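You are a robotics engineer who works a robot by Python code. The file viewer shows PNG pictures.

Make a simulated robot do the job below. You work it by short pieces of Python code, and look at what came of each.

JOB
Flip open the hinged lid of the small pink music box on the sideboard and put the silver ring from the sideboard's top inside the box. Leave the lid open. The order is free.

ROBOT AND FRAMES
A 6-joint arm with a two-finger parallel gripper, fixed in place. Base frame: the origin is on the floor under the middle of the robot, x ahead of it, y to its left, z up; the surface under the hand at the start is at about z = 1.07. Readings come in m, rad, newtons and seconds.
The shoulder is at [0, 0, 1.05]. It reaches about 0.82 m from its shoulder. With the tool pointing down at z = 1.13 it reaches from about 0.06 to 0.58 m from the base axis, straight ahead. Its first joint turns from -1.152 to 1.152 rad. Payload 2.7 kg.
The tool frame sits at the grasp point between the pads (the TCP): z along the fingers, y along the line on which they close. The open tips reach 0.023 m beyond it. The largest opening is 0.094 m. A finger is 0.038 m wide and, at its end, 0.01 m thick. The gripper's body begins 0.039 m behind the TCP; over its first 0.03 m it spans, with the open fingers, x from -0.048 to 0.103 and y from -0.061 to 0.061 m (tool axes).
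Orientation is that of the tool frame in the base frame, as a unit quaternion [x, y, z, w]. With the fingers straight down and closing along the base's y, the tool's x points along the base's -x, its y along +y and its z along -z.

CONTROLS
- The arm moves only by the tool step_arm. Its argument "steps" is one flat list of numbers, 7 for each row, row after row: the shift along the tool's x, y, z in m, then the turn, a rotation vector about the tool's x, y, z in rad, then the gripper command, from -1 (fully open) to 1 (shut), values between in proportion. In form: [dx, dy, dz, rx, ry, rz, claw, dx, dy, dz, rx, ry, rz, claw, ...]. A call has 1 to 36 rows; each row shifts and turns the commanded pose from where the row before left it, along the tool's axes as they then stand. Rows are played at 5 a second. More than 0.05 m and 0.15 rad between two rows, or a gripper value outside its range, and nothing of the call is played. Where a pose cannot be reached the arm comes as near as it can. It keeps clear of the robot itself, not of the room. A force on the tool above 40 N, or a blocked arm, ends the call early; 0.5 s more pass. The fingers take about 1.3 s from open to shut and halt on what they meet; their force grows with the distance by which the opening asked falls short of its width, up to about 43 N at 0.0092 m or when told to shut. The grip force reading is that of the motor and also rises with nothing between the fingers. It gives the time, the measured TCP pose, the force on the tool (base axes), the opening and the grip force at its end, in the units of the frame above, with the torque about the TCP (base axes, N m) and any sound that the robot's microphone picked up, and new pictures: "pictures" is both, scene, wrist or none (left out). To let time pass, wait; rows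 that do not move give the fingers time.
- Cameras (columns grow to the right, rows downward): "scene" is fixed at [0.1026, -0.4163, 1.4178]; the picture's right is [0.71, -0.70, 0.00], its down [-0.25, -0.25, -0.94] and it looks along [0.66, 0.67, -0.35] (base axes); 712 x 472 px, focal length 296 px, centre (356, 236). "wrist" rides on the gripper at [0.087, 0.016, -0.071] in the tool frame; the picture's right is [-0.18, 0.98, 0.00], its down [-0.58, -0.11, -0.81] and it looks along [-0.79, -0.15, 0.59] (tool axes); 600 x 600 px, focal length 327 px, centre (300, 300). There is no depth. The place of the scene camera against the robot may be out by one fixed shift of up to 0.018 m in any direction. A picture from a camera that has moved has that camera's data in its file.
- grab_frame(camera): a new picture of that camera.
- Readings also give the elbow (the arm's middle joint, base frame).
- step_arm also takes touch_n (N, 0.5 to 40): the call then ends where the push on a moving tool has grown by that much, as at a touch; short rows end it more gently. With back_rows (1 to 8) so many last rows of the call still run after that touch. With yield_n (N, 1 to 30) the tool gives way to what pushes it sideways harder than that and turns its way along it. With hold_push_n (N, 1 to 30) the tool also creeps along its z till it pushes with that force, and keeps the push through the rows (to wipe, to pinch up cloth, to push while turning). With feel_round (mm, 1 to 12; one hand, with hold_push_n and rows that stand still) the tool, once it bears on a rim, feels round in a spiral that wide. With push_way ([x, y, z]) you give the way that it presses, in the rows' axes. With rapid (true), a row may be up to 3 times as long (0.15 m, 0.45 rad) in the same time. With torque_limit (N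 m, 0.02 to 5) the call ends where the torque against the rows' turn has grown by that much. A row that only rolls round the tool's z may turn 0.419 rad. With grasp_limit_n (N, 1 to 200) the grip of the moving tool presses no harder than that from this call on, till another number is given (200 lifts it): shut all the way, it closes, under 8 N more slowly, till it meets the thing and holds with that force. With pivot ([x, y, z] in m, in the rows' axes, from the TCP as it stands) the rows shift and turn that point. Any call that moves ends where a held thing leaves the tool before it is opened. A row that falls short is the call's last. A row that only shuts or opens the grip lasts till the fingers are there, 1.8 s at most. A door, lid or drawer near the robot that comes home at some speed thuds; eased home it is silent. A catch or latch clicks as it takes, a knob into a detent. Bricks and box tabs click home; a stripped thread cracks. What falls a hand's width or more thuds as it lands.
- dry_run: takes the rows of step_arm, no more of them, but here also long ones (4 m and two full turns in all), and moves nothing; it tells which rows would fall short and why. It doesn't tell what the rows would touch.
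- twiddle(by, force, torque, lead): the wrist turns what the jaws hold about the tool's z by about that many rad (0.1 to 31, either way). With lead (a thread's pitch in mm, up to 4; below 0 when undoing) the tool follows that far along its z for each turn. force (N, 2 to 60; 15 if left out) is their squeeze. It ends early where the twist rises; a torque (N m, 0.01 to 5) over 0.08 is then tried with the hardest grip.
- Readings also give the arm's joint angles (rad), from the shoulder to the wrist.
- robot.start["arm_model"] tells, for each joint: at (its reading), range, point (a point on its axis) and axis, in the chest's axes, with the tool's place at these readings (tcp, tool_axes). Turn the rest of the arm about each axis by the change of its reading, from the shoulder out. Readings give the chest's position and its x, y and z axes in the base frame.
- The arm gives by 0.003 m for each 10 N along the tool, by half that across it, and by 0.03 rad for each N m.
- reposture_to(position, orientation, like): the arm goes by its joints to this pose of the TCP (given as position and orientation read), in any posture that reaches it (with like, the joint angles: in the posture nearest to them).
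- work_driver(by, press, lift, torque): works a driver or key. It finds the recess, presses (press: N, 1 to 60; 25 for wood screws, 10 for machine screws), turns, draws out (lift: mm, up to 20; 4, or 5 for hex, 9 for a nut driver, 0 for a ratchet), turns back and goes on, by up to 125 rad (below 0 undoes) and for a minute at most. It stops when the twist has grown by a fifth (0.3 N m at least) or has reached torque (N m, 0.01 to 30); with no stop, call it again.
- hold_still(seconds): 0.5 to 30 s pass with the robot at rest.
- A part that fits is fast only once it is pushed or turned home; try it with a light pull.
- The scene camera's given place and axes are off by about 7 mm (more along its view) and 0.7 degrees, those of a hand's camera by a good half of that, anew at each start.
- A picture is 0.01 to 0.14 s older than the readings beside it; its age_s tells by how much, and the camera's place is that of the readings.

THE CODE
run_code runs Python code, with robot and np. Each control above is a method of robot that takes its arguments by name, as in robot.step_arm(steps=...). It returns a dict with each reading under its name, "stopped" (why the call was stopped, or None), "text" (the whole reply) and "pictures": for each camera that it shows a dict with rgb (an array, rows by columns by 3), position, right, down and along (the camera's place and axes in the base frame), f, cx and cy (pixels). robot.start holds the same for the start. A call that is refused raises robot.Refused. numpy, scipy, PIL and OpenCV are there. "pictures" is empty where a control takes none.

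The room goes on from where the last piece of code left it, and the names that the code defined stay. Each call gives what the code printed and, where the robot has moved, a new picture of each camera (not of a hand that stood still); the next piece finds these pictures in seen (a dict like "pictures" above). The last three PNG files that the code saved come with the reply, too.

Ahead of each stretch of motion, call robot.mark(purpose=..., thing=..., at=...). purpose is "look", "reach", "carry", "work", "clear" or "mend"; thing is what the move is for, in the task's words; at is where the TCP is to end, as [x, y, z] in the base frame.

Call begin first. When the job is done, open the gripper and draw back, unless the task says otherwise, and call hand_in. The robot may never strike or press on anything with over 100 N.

Request:
begin()

```text
The code runs in /workdir/runs/start0.
time: 0.0
position: [0.2012, -0.2132, 1.3594]
orientation: [0.001, 1.0, -0.002, 0.0]
contact_force: [-0.2, 0.6, -0.4]
ft_torque: [0.0, -0.01, 0.0]
gripper_width: 0.0937
gripper_force: 0.0
joint angles: [0.648, -0.054, 0.0, 1.187, -0.002, 2.007, -0.649]
elbow: [0.0134, -0.0091, 1.3713]
chest position: [-0.0001, 0.0002, 1.0505]
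chest axes: [[1.0, 0.0, 0.0], [0.0, 1.0, 0.0], [0.0, 0.0, 1.0]]
at 0 s; pictures: scene, wrist
```

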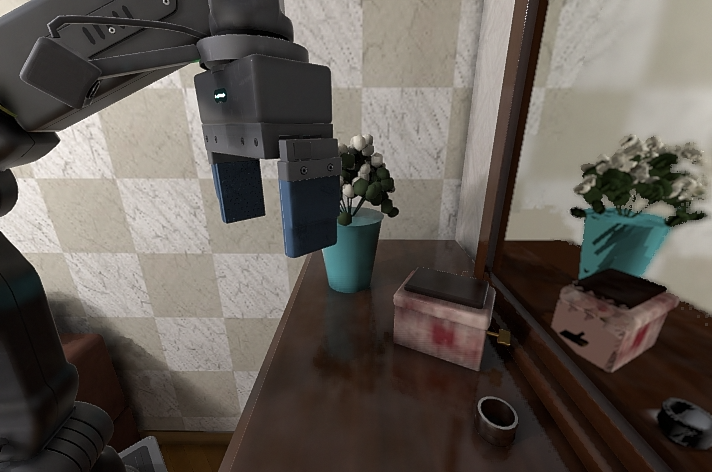

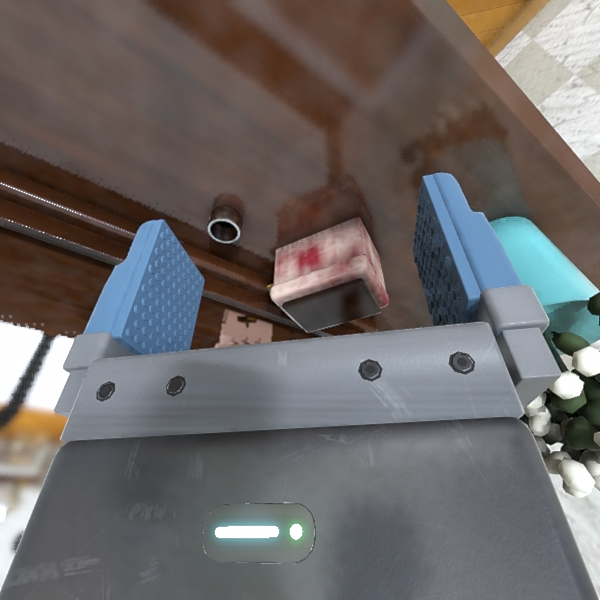

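```python
from PIL import Image
import cv2
print(robot.start.keys())
print(robot.start['text'])
print(robot.start['arm_model'])
P0=robot.start['pictures']
for k,v in P0.items():
    print(k,{a:b for a,b in v.items() if a!='rgb'})
def crop(p,box,name,s=5):
    im=Image.fromarray(p['rgb']).crop(box)
    im=im.resize((im.width*s,im.height*s),Image.BICUBIC)
    im.save(name)
crop(P0['scene'],(370,240,570,460),'s.png',5)
crop(P0['wrist'],(190,180,410,360),'w.png',5)
```

```text
dict_keys(['stopped', 'text', 'time', 'position', 'orientation', 'contact_force', 'ft_torque', 'gripper_width', 'gripper_force', 'joint angles', 'elbow', 'chest position', 'chest axes', 'pictures', 'arm_model'])
time: 0.0
position: [0.2012, -0.2132, 1.3594]
orientation: [0.001, 1.0, -0.002, 0.0]
contact_force: [-0.2, 0.6, -0.4]
ft_torque: [0.0, -0.01, 0.0]
gripper_width: 0.0937
gripper_force: 0.0
joint angles: [0.648, -0.054, 0.0, 1.187, -0.002, 2.007, -0.649]
elbow: [0.0134, -0.0091, 1.3713]
chest position: [-0.0001, 0.0002, 1.0505]
chest axes: [[1.0, 0.0, 0.0], [0.0, 1.0, 0.0], [0.0, 0.0, 1.0]]
{'at': [0.64752, -0.05341, 0.0, 1.18752, -0.00122, 2.00695, -0.64839], 'range': [[-1.11701, 1.11701], [-1.46608, 2.05949], [0.0, 0.0], [0.03491, 2.56563], [-2.86234, 2.86234], [-2.00713, 2.00713], [-3.00197, 3.00197]], 'point': [[0.0, 0.0, -0.117], [0.0, 0.0, 0.0], [-0.0041, 0.0031, 0.0959], [0.0088, -0.0067, 0.3211], [0.0733, -0.0555, 0.3899], [0.2012, -0.2132, 0.482], [0.2012, -0.2132, 0.417]], 'axis': [[0.0, 0.0, -1.0], [0.6032, 0.7976, 0.0], [0.0, 0.0, 0.0], [0.6032, 0.7976, 0.0], [0.7227, -0.5466, 0.4229], [0.6036, 0.7973, -0.0011], [-0.0002, -0.0012, -1.0]], 'slides': [False, False, False, False, False, False, False], 'tcp': [0.2012, -0.2134, 0.31], 'tool_axes': [[-1.0, -0.0003, 0.0002], [-0.0003, 1.0,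 -0.0012], [-0.0002, -0.0012, -1.0]]}
scene {'position': array([ 0.1026, -0.4163,  1.4178]), 'right': array([ 0.7123, -0.7019,  0.    ]), 'down': array([-0.2452, -0.2488, -0.937 ]), 'along': array([ 0.6577,  0.6674, -0.3493]), 'f': 296.5, 'cx': 356.0, 'cy': 236.0, 'age_s': 0.035}
wrist {'position': array([ 0.1147, -0.197 ,  1.4311]), 'right': array([ 1.825e-01,  9.832e-01, -7.000e-04]), 'down': array([ 0.5816, -0.1073,  0.8064]), 'along': array([ 0.7927, -0.1476, -0.5914]), 'f': 326.8, 'cx': 300.0, 'cy': 300.0, 'age_s': 0.038}
at 0 s; pictures: s.png, w.png
```

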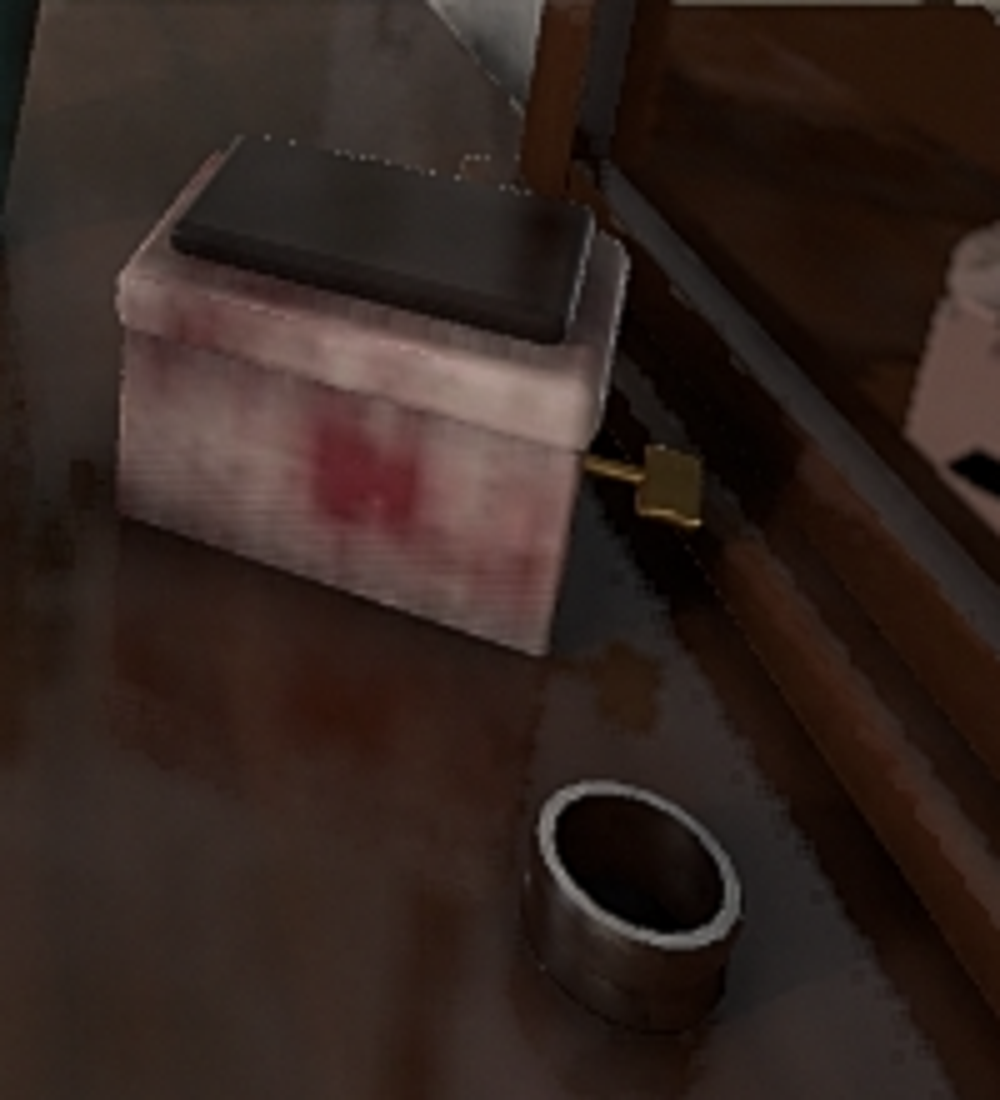

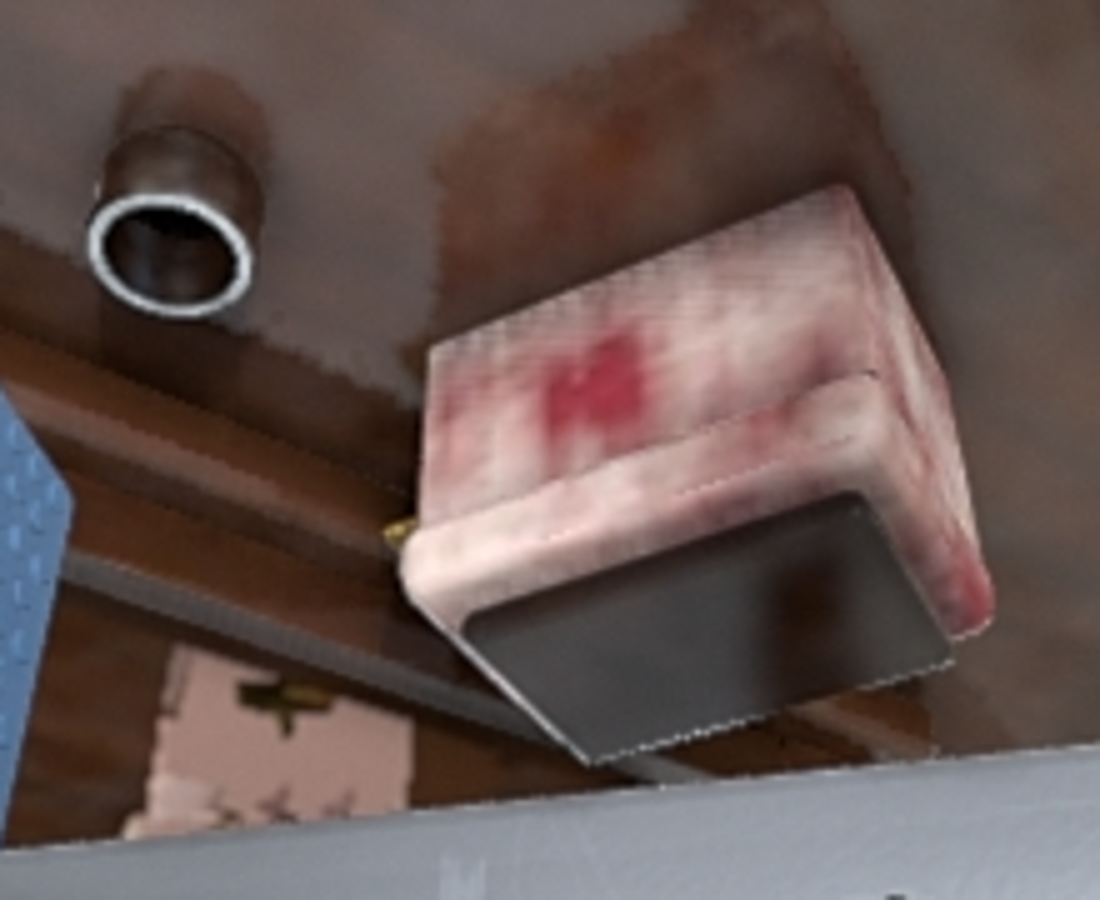

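```python
def ray(p,u,v):
    d=p['along']+p['right']*(u-p['cx'])/p['f']+p['down']*(v-p['cy'])/p['f']
    return np.array(p['position']),d/np.linalg.norm(d)
def tri(obs):
    A=np.zeros((3,3));b=np.zeros(3)
    rs=[ray(*o) for o in obs]
    for o,d in rs:
        M=np.eye(3)-np.outer(d,d);A+=M;b+=M@o
    x=np.linalg.solve(A,b)
    return x,[np.linalg.norm(np.cross(x-o,d)) for o,d in rs]
def onz(p,u,v,z):
    o,d=ray(p,u,v);return o+d*(z-o[2])/d[2]
def proj(p,X):
    d=np.array(X)-p['position'];z=d@p['along']
    return np.array([p['cx']+p['f']*(d@p['right'])/z,p['cy']+p['f']*(d@p['down'])/z]).T
np.set_printoptions(precision=4,suppress=True)
S=P0['scene'];W=P0['wrist']
sc=lambda x,y:(S,370+x/5,240+y/5)
wc=lambda x,y:(W,190+x/5,180+y/5)
for n,a,b in [('bot L',(118,512),(845,185)),('bot R',(547,657),(432,348)),('ring top',(638,865),(170,255)),('dark FL',(172,235),(862,497)),('dark FR',(565,320),(462,625)),('dark BR',(592,208),(592,765)),('dark BL',(243,137),(955,660)),('lid low FL',(120,322),(875,372)),('lid low FR',(585,452),(410,540))]:
    print(n,*tri([sc(*a),wc(*b)]))
for uv in [(220,470),(310,255),(380,240),(455,240),(490,290),(560,470),(500,360),(350,292),(650,470),(500,270),(712,440)]:
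    print(uv,onz(S,*uv,1.07))
Image.fromarray(S['rgb']).resize((1424,944),Image.BICUBIC).point(lambda v:255*(v/255)**0.6).save('s.png')
Image.fromarray(W['rgb']).rotate(180).resize((1200,1200),Image.BICUBIC).point(lambda v:255*(v/255)**0.8).save('w.png')
```

```text
bot L [ 0.4273 -0.1717  1.0725] [np.float64(0.005635092211170073), np.float64(0.005635092211170188)]
bot R [ 0.4691 -0.3004  1.0717] [np.float64(0.0058300861880804305), np.float64(0.005830086188080348)]
ring top [ 0.3928 -0.3523  1.1011] [np.float64(0.0048286666899684735), np.float64(0.004828666689968246)]
dark FL [ 0.4381 -0.1789  1.1763] [np.float64(0.0061855970204652095), np.float64(0.006185597020465136)]
dark FR [ 0.4708 -0.288   1.1799] [np.float64(0.007523672504117276), np.float64(0.007523672504117341)]
dark BR [ 0.5489 -0.2647  1.1778] [np.float64(0.0046603106874261325), np.float64(0.004660310687426301)]
dark BL [ 0.5131 -0.1552  1.1766] [np.float64(0.005087092233551582), np.float64(0.00508709223355152)]
lid low FL [ 0.4226 -0.1722  1.1491] [np.float64(0.005784876765816341), np.float64(0.005784876765816409)]
lid low FR [ 0.4646 -0.3022  1.1498] [np.float64(0.004812461829018725), np.float64(0.004812461829018665)]
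(220, 470) [ 0.1465 -0.163   1.07  ]
(310, 255) [0.5542 0.2297 1.07  ]
(380, 240) [0.7868 0.1672 1.07  ]
(455, 240) [ 0.96   -0.0034  1.07  ]
(490, 290) [ 0.728  -0.2124  1.07  ]
(560, 470) [ 0.4074 -0.4201  1.07  ]
(500, 360) [ 0.5254 -0.3119  1.07  ]
(350, 292) [0.4971 0.0031 1.07  ]
(650, 470) [ 0.4765 -0.4882  1.07  ]
(500, 270) [ 0.8454 -0.1894  1.07  ]
(712, 440) [ 0.573  -0.5376  1.07  ]
at 0 s; pictures: s.png, w.png
```

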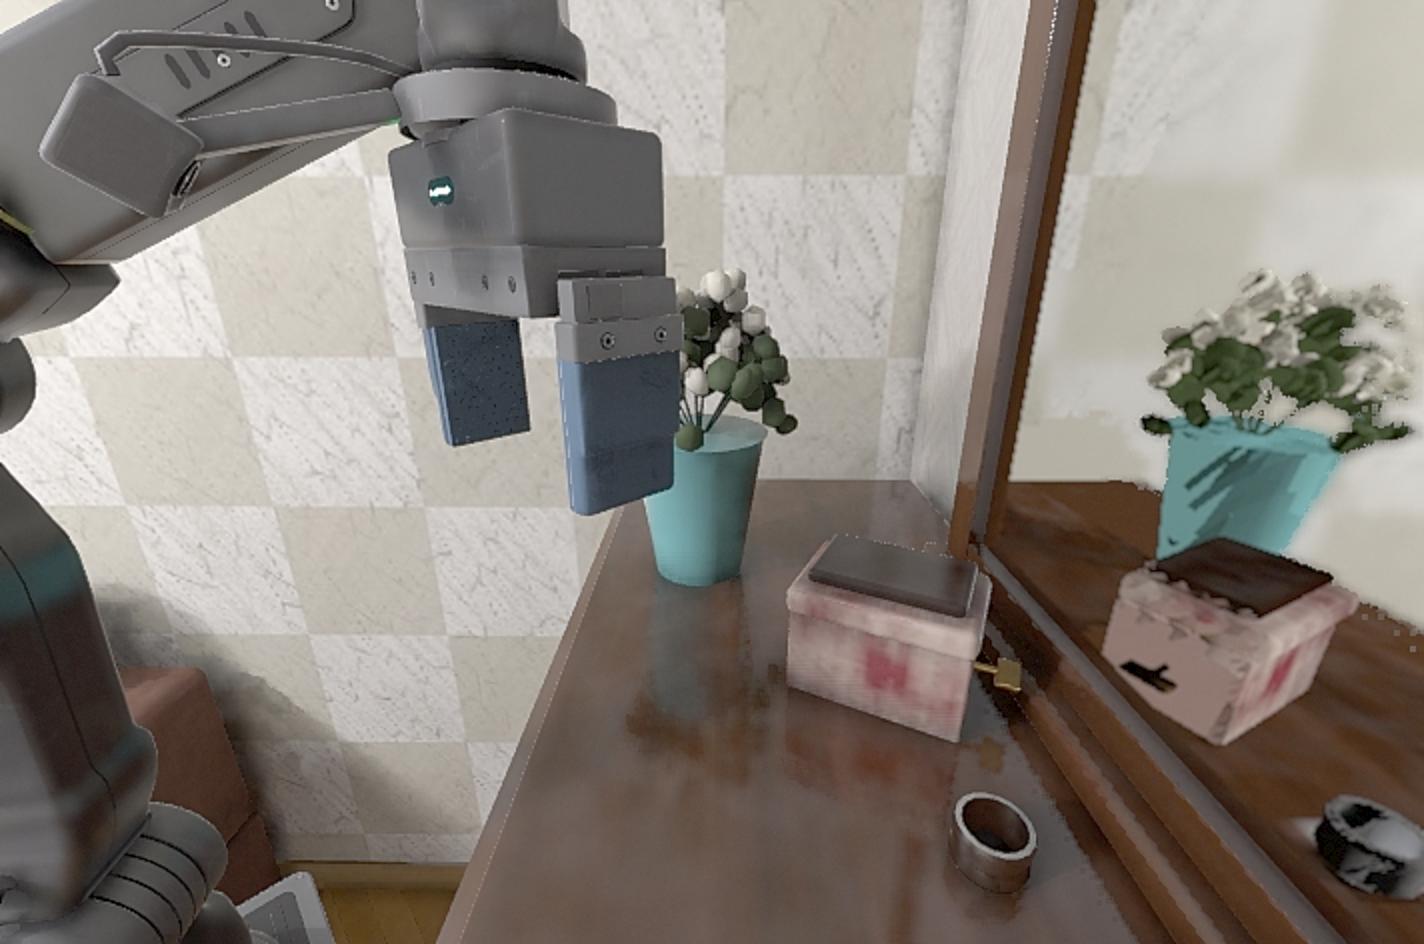

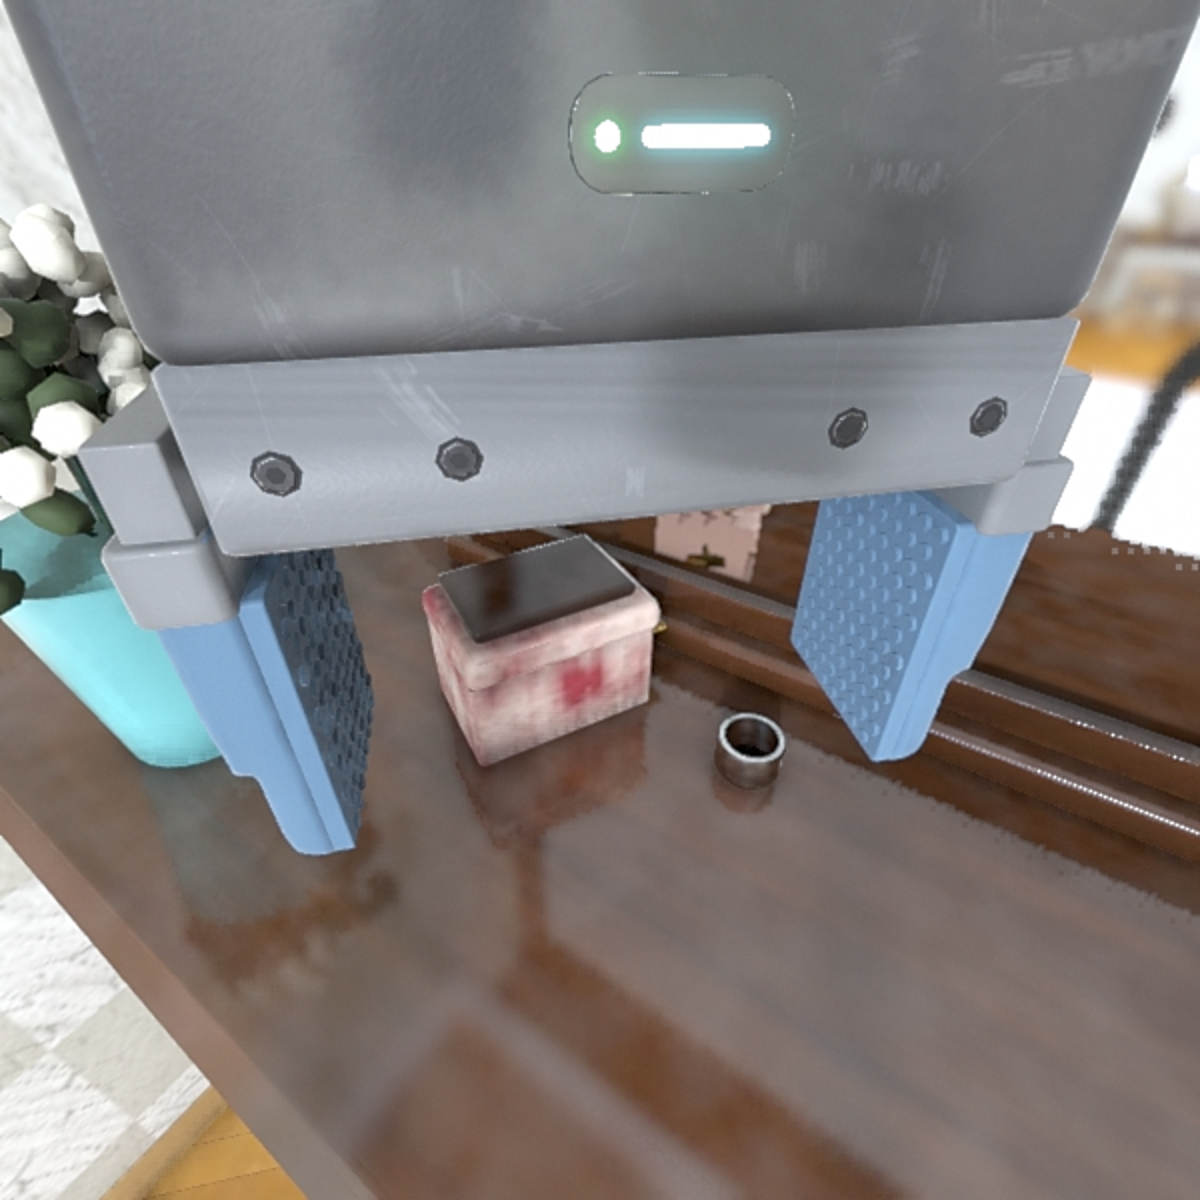

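```python
from scipy.spatial.transform import Rotation as Rot
from PIL import ImageDraw
def crop(p,box,name,s=5,g=0.7,pts=(),lines=(),rot=False):
    im=Image.fromarray(p['rgb']).crop(box)
    im=im.resize((im.width*s,im.height*s),Image.BICUBIC).point(lambda v:255*(v/255)**g)
    d=ImageDraw.Draw(im)
    f=lambda X:tuple((proj(p,X)-box[:2])*s)
    for X in pts:
        u,v=f(X);d.ellipse([u-3,v-3,u+3,v+3],outline=(0,255,0))
    for a,b in lines: d.line([f(a),f(b)],fill=(0,255,0))
    if rot: im=im.rotate(180)
    im.save(name)
def fingerlines(r):
    R=Rot.from_quat(r['orientation']).as_matrix();p=np.array(r['position']);w=r['gripper_width']/2
    L=[]
    for s in(-1,1):
        for y in (w,w+0.01):
            c=[p+R@np.array(v) for v in[(-.019,s*y,-.03),(-.019,s*y,.023),(.019,s*y,.023),(.019,s*y,-.03)]]
            L+=list(zip(c[:-1],c[1:]))
    return L
crop(S,(190,120,360,280),'s.png',6,lines=fingerlines(robot.start))
crop(W,(60,140,580,400),'w.png',3,lines=fingerlines(robot.start))
crop(S,(380,255,520,380),'s2.png',9)
```

```text
at 0 s; pictures: s.png, w.png, s2.png
```

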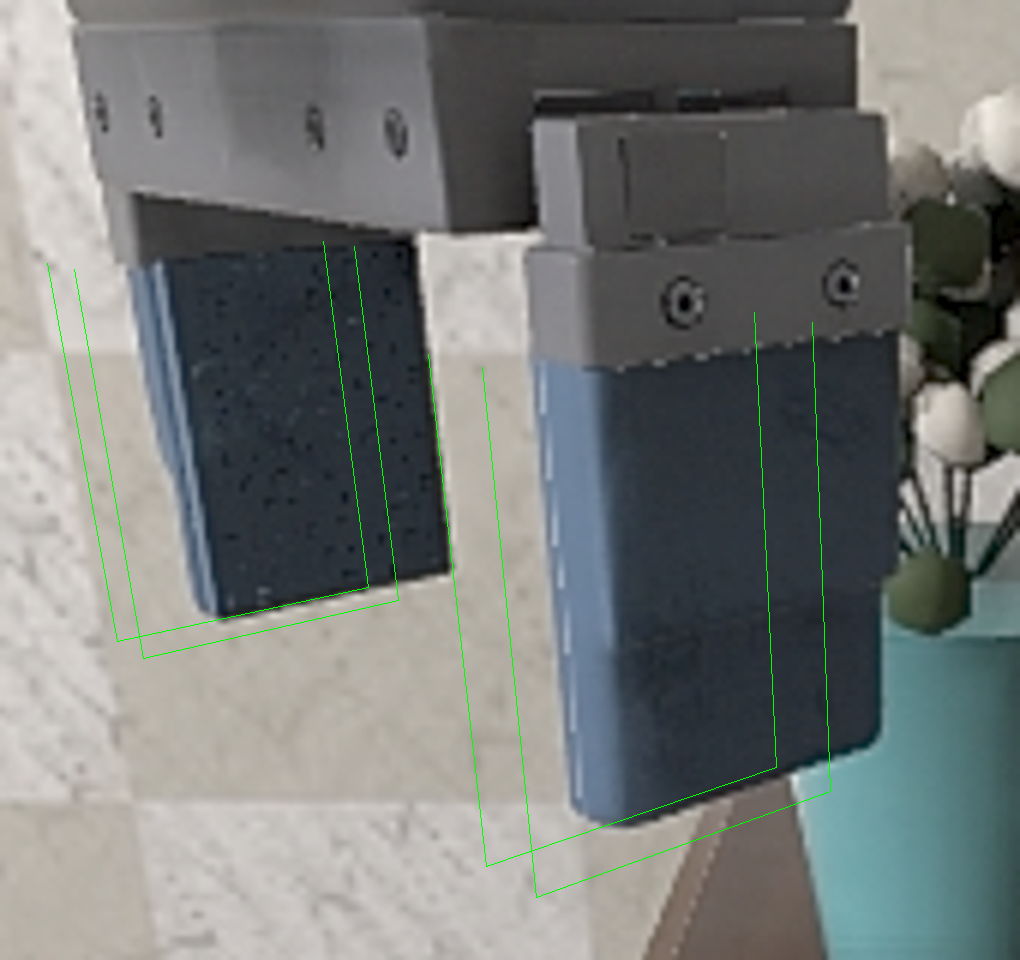

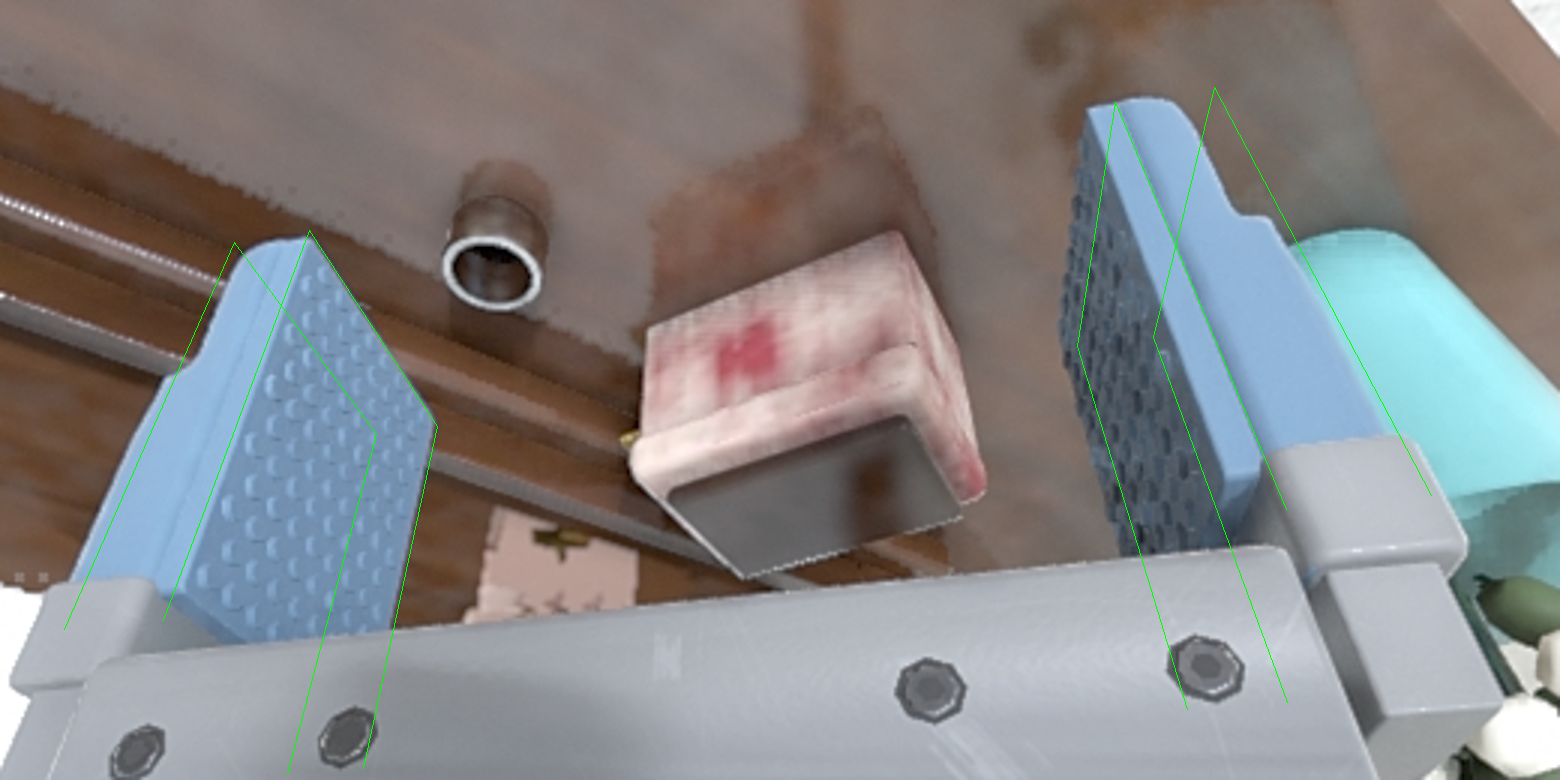

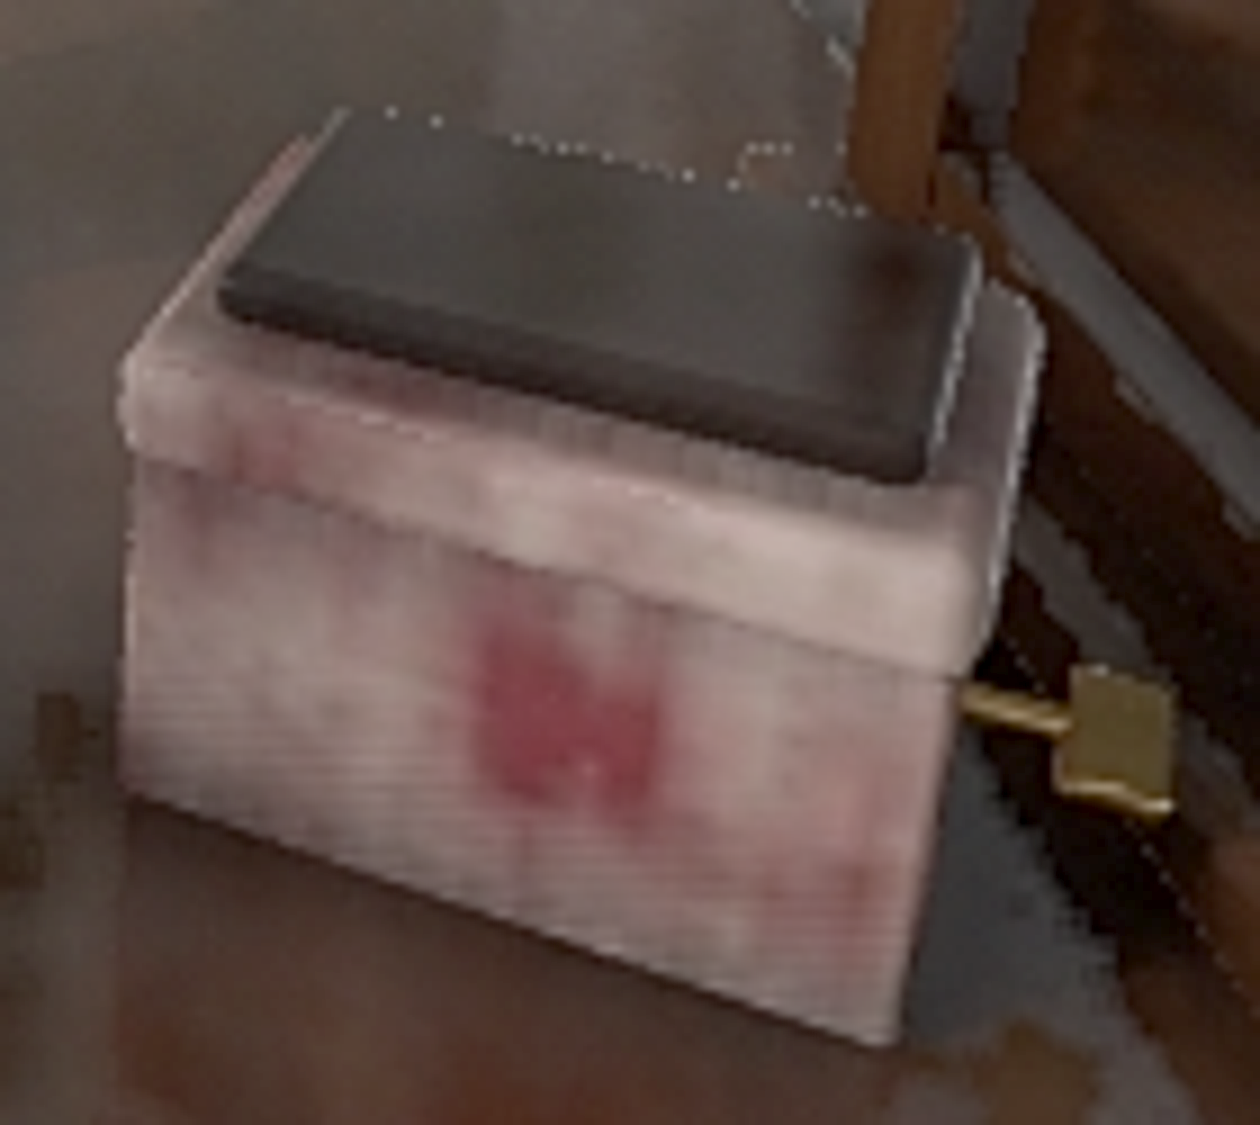

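```python
from scipy.optimize import least_squares
def pose(r): return np.array(r['position'],float),Rot.from_quat(r['orientation']).as_matrix()
def corr(p,c,r=None):
    q=dict(p)
    t=np.array(c[:3]);w=np.array(c[3:])
    if r is not None:
        R=pose(r)[1];t=R@t;w=R@w
    D=Rot.from_rotvec(w).as_matrix()
    q['position']=p['position']+t
    for k in('right','down','along'): q[k]=D@p[k]
    return q
par=dict(bx=.448,by=-.236,yaw=.31,Wd=.135,Dp=.10,z0=1.07,zl=1.149,zt=1.178,pw=.114,pd=.08,ov=.003,rx=.393,ry=-.352,rz=1.10)
def B(m,a,b,z): # a: depth from front wall, b: left
    c,s=np.cos(m['yaw']),np.sin(m['yaw'])
    return np.array([m['bx']+a*c-b*s,m['by']+a*s+b*c,z])
def F(r,x,s,dy=0,z=.023):
    p,R=pose(r);return p+R@np.array([x,s*(r['gripper_width']/2+dy),z])
r0=robot.start
obs=[] # cam, pic, reading, fn, uv, sigma
def add(cam,pic,r,fn,uv,org,s,sig=1): obs.append((cam,pic,r,fn,np.array(org)+np.array(uv)/s,sig))
for fn,uv,sg in[(lambda m:F(r0,.019,1),(220,622),1),(lambda m:F(r0,-.019,1),(452,573),1),(lambda m:F(r0,.019,-1),(573,812),1.5),(lambda m:F(r0,-.019,-1,.009),(884,745),2)]:
    add('s',S,r0,fn,uv,(190,120),6,sg)
for fn,uv,sg in[(lambda m:F(r0,.019,-1),(310,236),2),(lambda m:F(r0,-.019,-1),(436,424),2),(lambda m:F(r0,.019,1),(1089,108),2),(lambda m:F(r0,-.019,1),(1062,345),3)]:
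    add('w',W,r0,fn,uv,(60,140),3,sg)
botL=lambda m:B(m,0,m['Wd']/2,m['z0']);botR=lambda m:B(m,0,-m['Wd']/2,m['z0'])
pl=lambda i,j:(lambda m:B(m,m['Dp']/2+i*m['pd']/2,j*m['pw']/2,m['zt']))
ring=lambda m:np.array([m['rx'],m['ry'],m['rz']])
lipL=lambda m:B(m,-m['ov'],m['Wd']/2,m['zl']);lipR=lambda m:B(m,-m['ov'],-m['Wd']/2,m['zl'])
for fn,uv,sg in[(botL,(120,785),.5),(botR,(895,1050),.5),(pl(-1,1),(228,265),.8),(pl(-1,-1),(935,430),.8),(pl(1,-1),(978,238),.8),(pl(1,1),(343,106),.8),(lipL,(130,448),1),(lipR,(950,680),1)]:
    add('s',S,r0,fn,uv,(380,255),9,sg)
add('s',S,r0,ring,(638,865),(370,240),5,.5)
for fn,uv,sg in[(botL,(847,182),.5),(botR,(430,348),.5),(pl(-1,1),(866,500),.8),(pl(-1,-1),(462,630),.8),(pl(1,-1),(592,767),.8),(pl(1,1),(957,662),.8),(ring,(170,255),.5),(lipL,(872,370),1),(lambda m:B(m,m['Dp'],m['Wd']/2,m['z0']),(945,385),1.5)]:
    add('w',W,r0,fn,uv,(190,180),5,sg)
def fit(verbose=True):
    global cs,cw,M
    keys=list(par)
    def res(x):
        m=dict(zip(keys,x[12:]));o=[]
        for cam,pic,r,fn,uv,sg in obs:
            q=corr(pic,x[:6]) if cam=='s' else corr(pic,x[6:12],r)
            o+=list((proj(q,fn(m))-uv)/sg)
        o+=list(x[:3]/.010)+list(x[3:6]/.008)+list(x[6:9]/.003)+list(x[9:12]/.005)+[(m['z0']-1.07)/.005]+[(m[k]-par[k])/.05 for k in keys]
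        return np.array(o)
    sol=least_squares(res,np.r_[np.zeros(12),[par[k] for k in keys]],x_scale=.01)
    cs=sol.x[:6];cw=sol.x[6:12];M=dict(zip(keys,sol.x[12:]))
    sd=np.sqrt(np.diag(np.linalg.inv(sol.jac.T@sol.jac)))
    print('cs',cs,'cw',cw);print({k:(round(float(M[k]),4),round(float(s),4)) for k,s in zip(keys,sd[12:])})
    if verbose: print(np.round(sol.fun[:2*len(obs)].reshape(-1,2),1).tolist())
fit()
def boxlines(m):
    L=[]
    def rect(a0,a1,w,z):
        c=[B(m,a0,w/2,z),B(m,a0,-w/2,z),B(m,a1,-w/2,z),B(m,a1,w/2,z)];return list(zip(c,c[1:]+c[:1]))
    L+=rect(0,m['Dp'],m['Wd'],m['z0'])+rect(0,m['Dp'],m['Wd'],m['zl'])+rect(m['Dp']/2-m['pd']/2,m['Dp']/2+m['pd']/2,m['pw'],m['zt'])
    for a in(0,m['Dp']):
        for b in(-.5,.5):L.append((B(m,a,b*m['Wd'],m['z0']),B(m,a,b*m['Wd'],m['zl'])))
    return L
crop(corr(S,cs),(380,255,520,380),'s.png',9,lines=boxlines(M))
crop(corr(W,cw,r0),(260,205,400,345),'w.png',9,lines=boxlines(M),rot=True)
crop(S,(540,255,690,385),'s2.png',8)
```

```text
cs [-0.0085 -0.0002 -0.0028  0.0014  0.0053  0.0055] cw [ 0.0023  0.0018 -0.0025 -0.003  -0.0017  0.0031]
{'bx': (0.4426, 0.0039), 'by': (-0.2335, 0.0015), 'yaw': (0.309, 0.0066), 'Wd': (0.1363, 0.0017), 'Dp': (0.0928, 0.0028), 'z0': (1.07, 0.0039), 'zl': (1.1469, 0.0037), 'zt': (1.1781, 0.0027), 'pw': (0.1156, 0.0015), 'pd': (0.0764, 0.0018), 'ov': (0.0048, 0.0035), 'rx': (0.3885, 0.0035), 'ry': (-0.3507, 0.002), 'rz': (1.0979, 0.0038)}
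[[-0.8, 0.1], [1.2, -0.7], [-0.7, 0.2], [0.6, -0.3], [0.1, -0.3], [0.0, 0.1], [0.2, -0.1], [-0.3, -0.1], [0.2, -0.0], [-0.3, -0.4], [-1.4, 1.2], [-1.0, 2.6], [-0.1, -0.7], [0.6, -0.8], [-0.2, 0.0], [1.2, 0.2], [0.5, -0.6], [-0.4, -0.3], [0.2, -0.1], [-0.0, 2.1], [0.1, 1.8], [-0.4, -1.2], [0.3, -0.2], [-0.0, -0.9], [0.2, -0.0], [0.2, -0.1]]
at 0 s; pictures: s.png, w.png, s2.png
```

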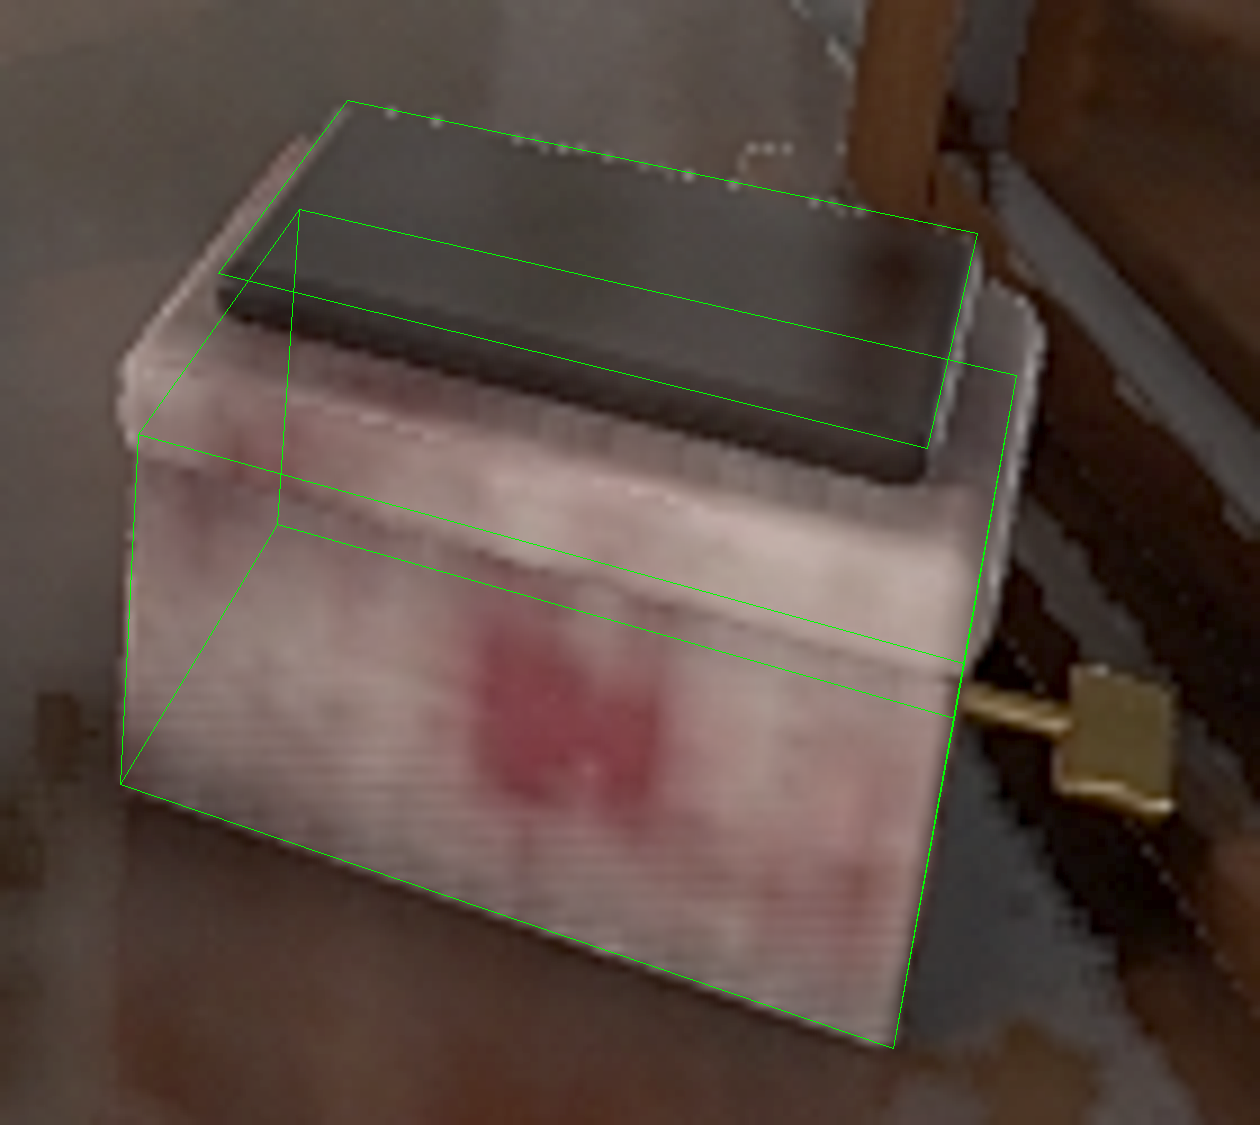

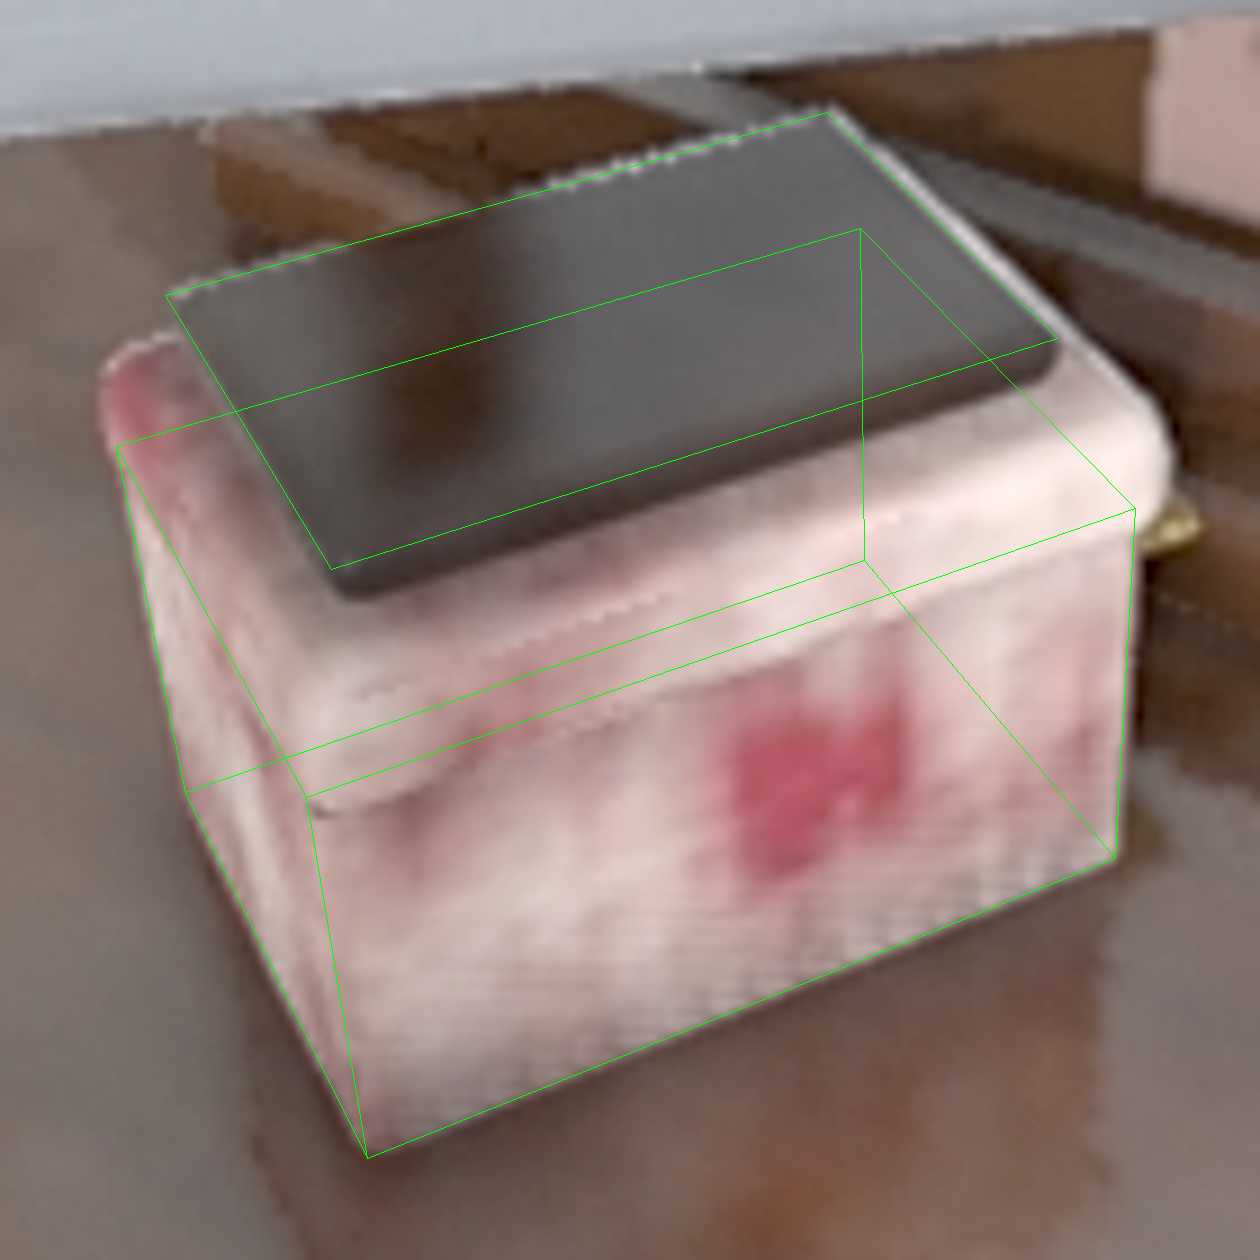

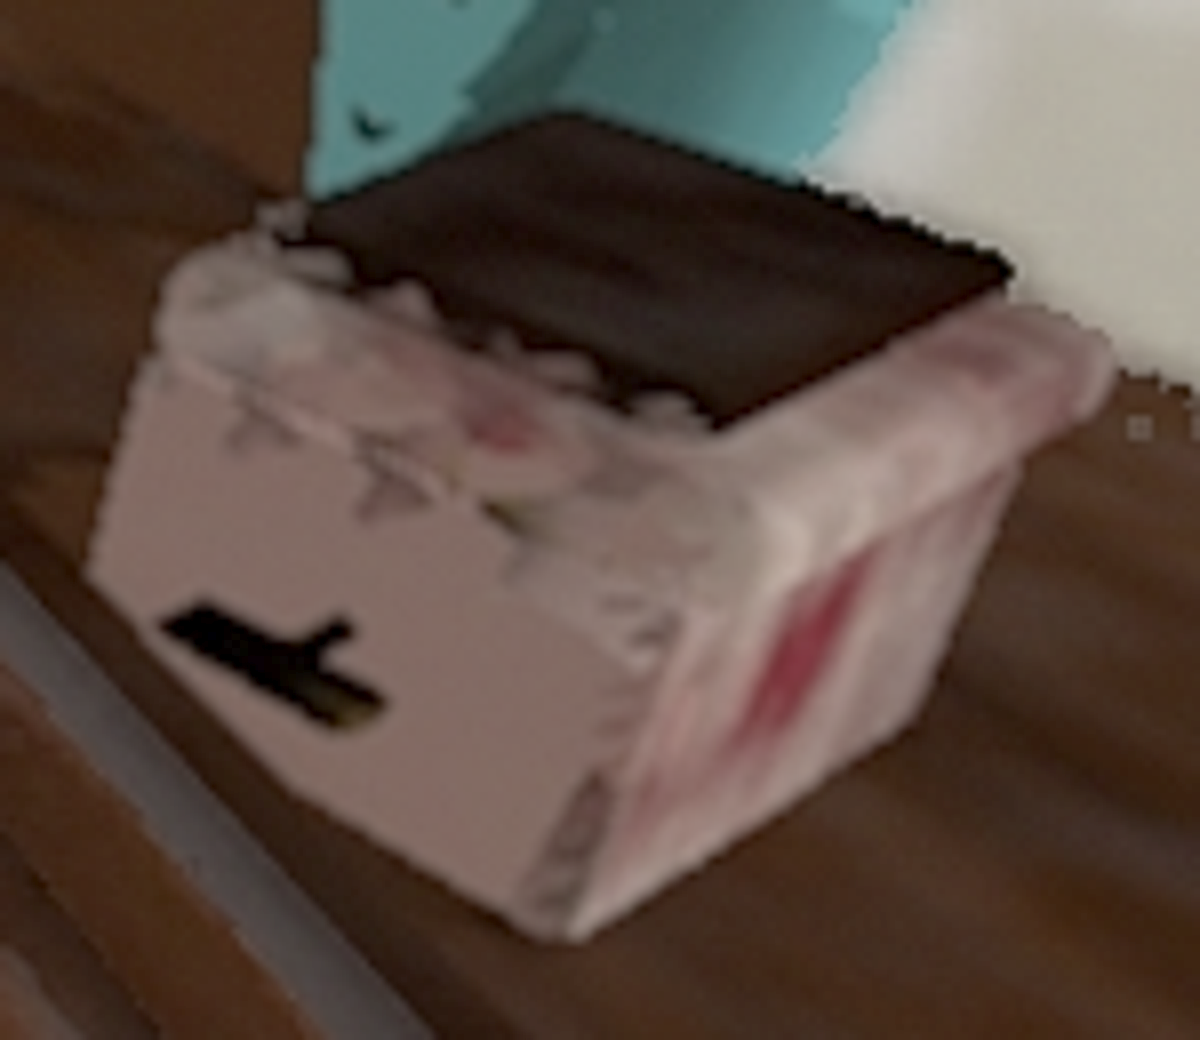

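```python
from scipy.spatial.transform import Slerp
def Rtool(yaw,pitch): # pitch from straight down toward heading yaw
    return (Rot.from_euler('z',yaw)*Rot.from_euler('y',np.pi-pitch)).as_matrix()
def rows(start,poses,claw):
    p,R=start;o=[]
    cl=np.broadcast_to(claw,(len(poses),))
    for (q,Q),c in zip(poses,cl):
        o+=list(R.T@(q-p))+list(Rot.from_matrix(R.T@Q).as_rotvec())+[c];p,R=q,Q
    return [float(v) for v in o]
ease=lambda t:t*t*(3-2*t)
def bez(start,pts,Q,n,e=ease):
    from math import comb
    P=[start[0]]+[np.array(p) for p in pts];k=len(P)-1
    sl=Slerp([0,1],Rot.from_matrix([start[1],Q]));o=[]
    for i in range(1,n+1):
        t=e(i/n);o.append((sum(comb(k,j)*t**j*(1-t)**(k-j)*P[j] for j in range(k+1)),sl(t).as_matrix()))
    return o
corner=np.array([-.019,0,.023])
Rl=Rtool(M['yaw'],np.radians(50))
pre=B(M,-.045,0,1.147)-Rl@corner
ap=bez(pose(r0),[pre],Rl,12)
arc=[(B(M,M['Dp']-.098*np.cos(a),0,M['zl']+.098*np.sin(a))-Rl@corner,Rl) for a in np.radians(np.arange(-5,111,10))]
print(pre)
print(robot.dry_run(steps=rows(pose(r0),ap+arc,1))['text'])
# mirror plane from the reflected corner
Sc=corr(S,cs)
for X,uv in[(botR(M),(540+560/8,255+943/8)),(botL(M),(540+915/8,255+720/8))]:
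    Y=onz(Sc,*uv,M['z0']);n=(Y-X)/np.linalg.norm(Y-X);print(n,n@(X+Y)/2)
print([onz(Sc,370+u/5,240+v/5,M['rz']) for u,v in[(535,835),(742,895),(600,780),(675,950)]])
```

```text
[ 0.3714 -0.2563  1.1472]
every row is in reach
[ 0.7029 -0.7113  0.    ] 0.6337189953161065
[ 0.7012 -0.713   0.    ] 0.6321950300174987
[array([ 0.3784, -0.3303,  1.0979]), array([ 0.3972, -0.3704,  1.0979]), array([ 0.4048, -0.3347,  1.0979]), array([ 0.3727, -0.3647,  1.0979])]
at 0 s; pictures: scene, wrist
```

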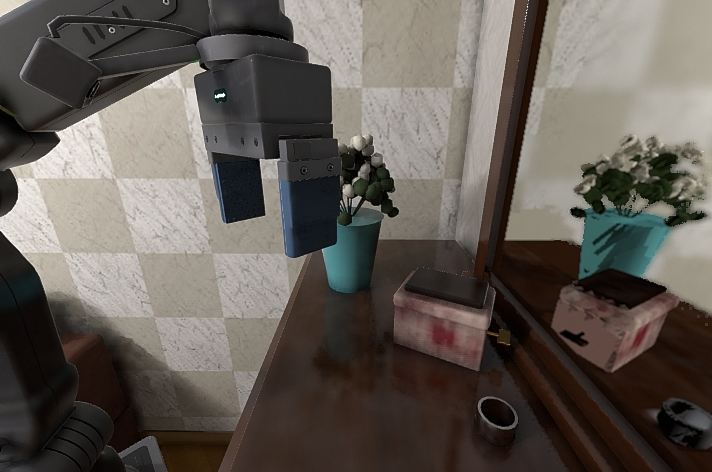

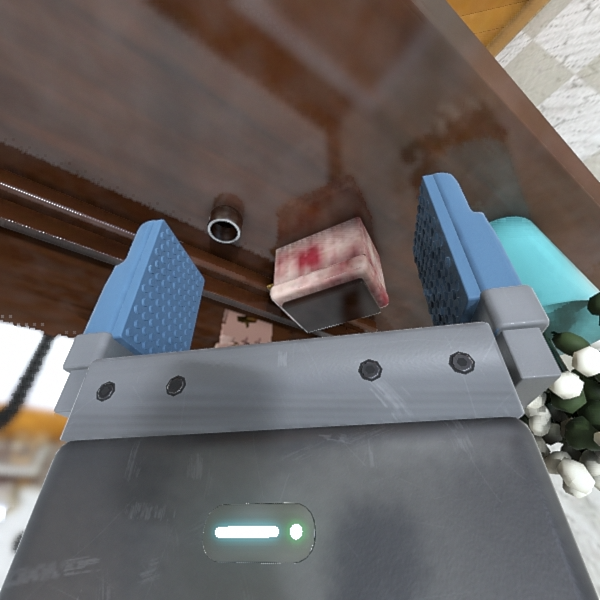

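```python
pre=B(M,-.035,0,1.150)-Rl@corner
robot.mark(purpose='reach',thing='lid of the music box',at=pre.tolist())
r1=robot.step_arm(steps=rows(pose(r0),bez(pose(r0),[pre],Rl,12),np.linspace(-.8,1,12)),pictures='both')
print(r1['text'])
S1=r1['pictures']['scene'];W1=r1['pictures']['wrist']
crop(corr(S1,cs),(280,240,530,472),'s.png',5,lines=boxlines(M)+fingerlines(r1))
crop(corr(W1,cw,r1),(0,0,600,400),'w.png',2,lines=boxlines(M)+fingerlines(r1),rot=True,g=1)
```

```text
time: 2.9
position: [0.3827, -0.254, 1.1505]
orientation: [-0.139, 0.895, 0.067, 0.418]
contact_force: [0.5, -0.3, 0.4]
ft_torque: [-0.02, -0.01, 0.02]
gripper_width: 0.0002
gripper_force: 29.5
joint angles: [0.78, 0.178, 0.0, 1.674, 0.92, 1.026, -1.482]
elbow: [0.0578, -0.0608, 1.3642]
joints allow a turn about the tool's z of: [4.363, -1.396]
chest position: [-0.0001, 0.0002, 1.0505]
chest axes: [[1.0, 0.0, 0.0], [0.0, 1.0, 0.0], [0.0, 0.0, 1.0]]
at 3 s; pictures: scene, wrist, s.png, w.png
```

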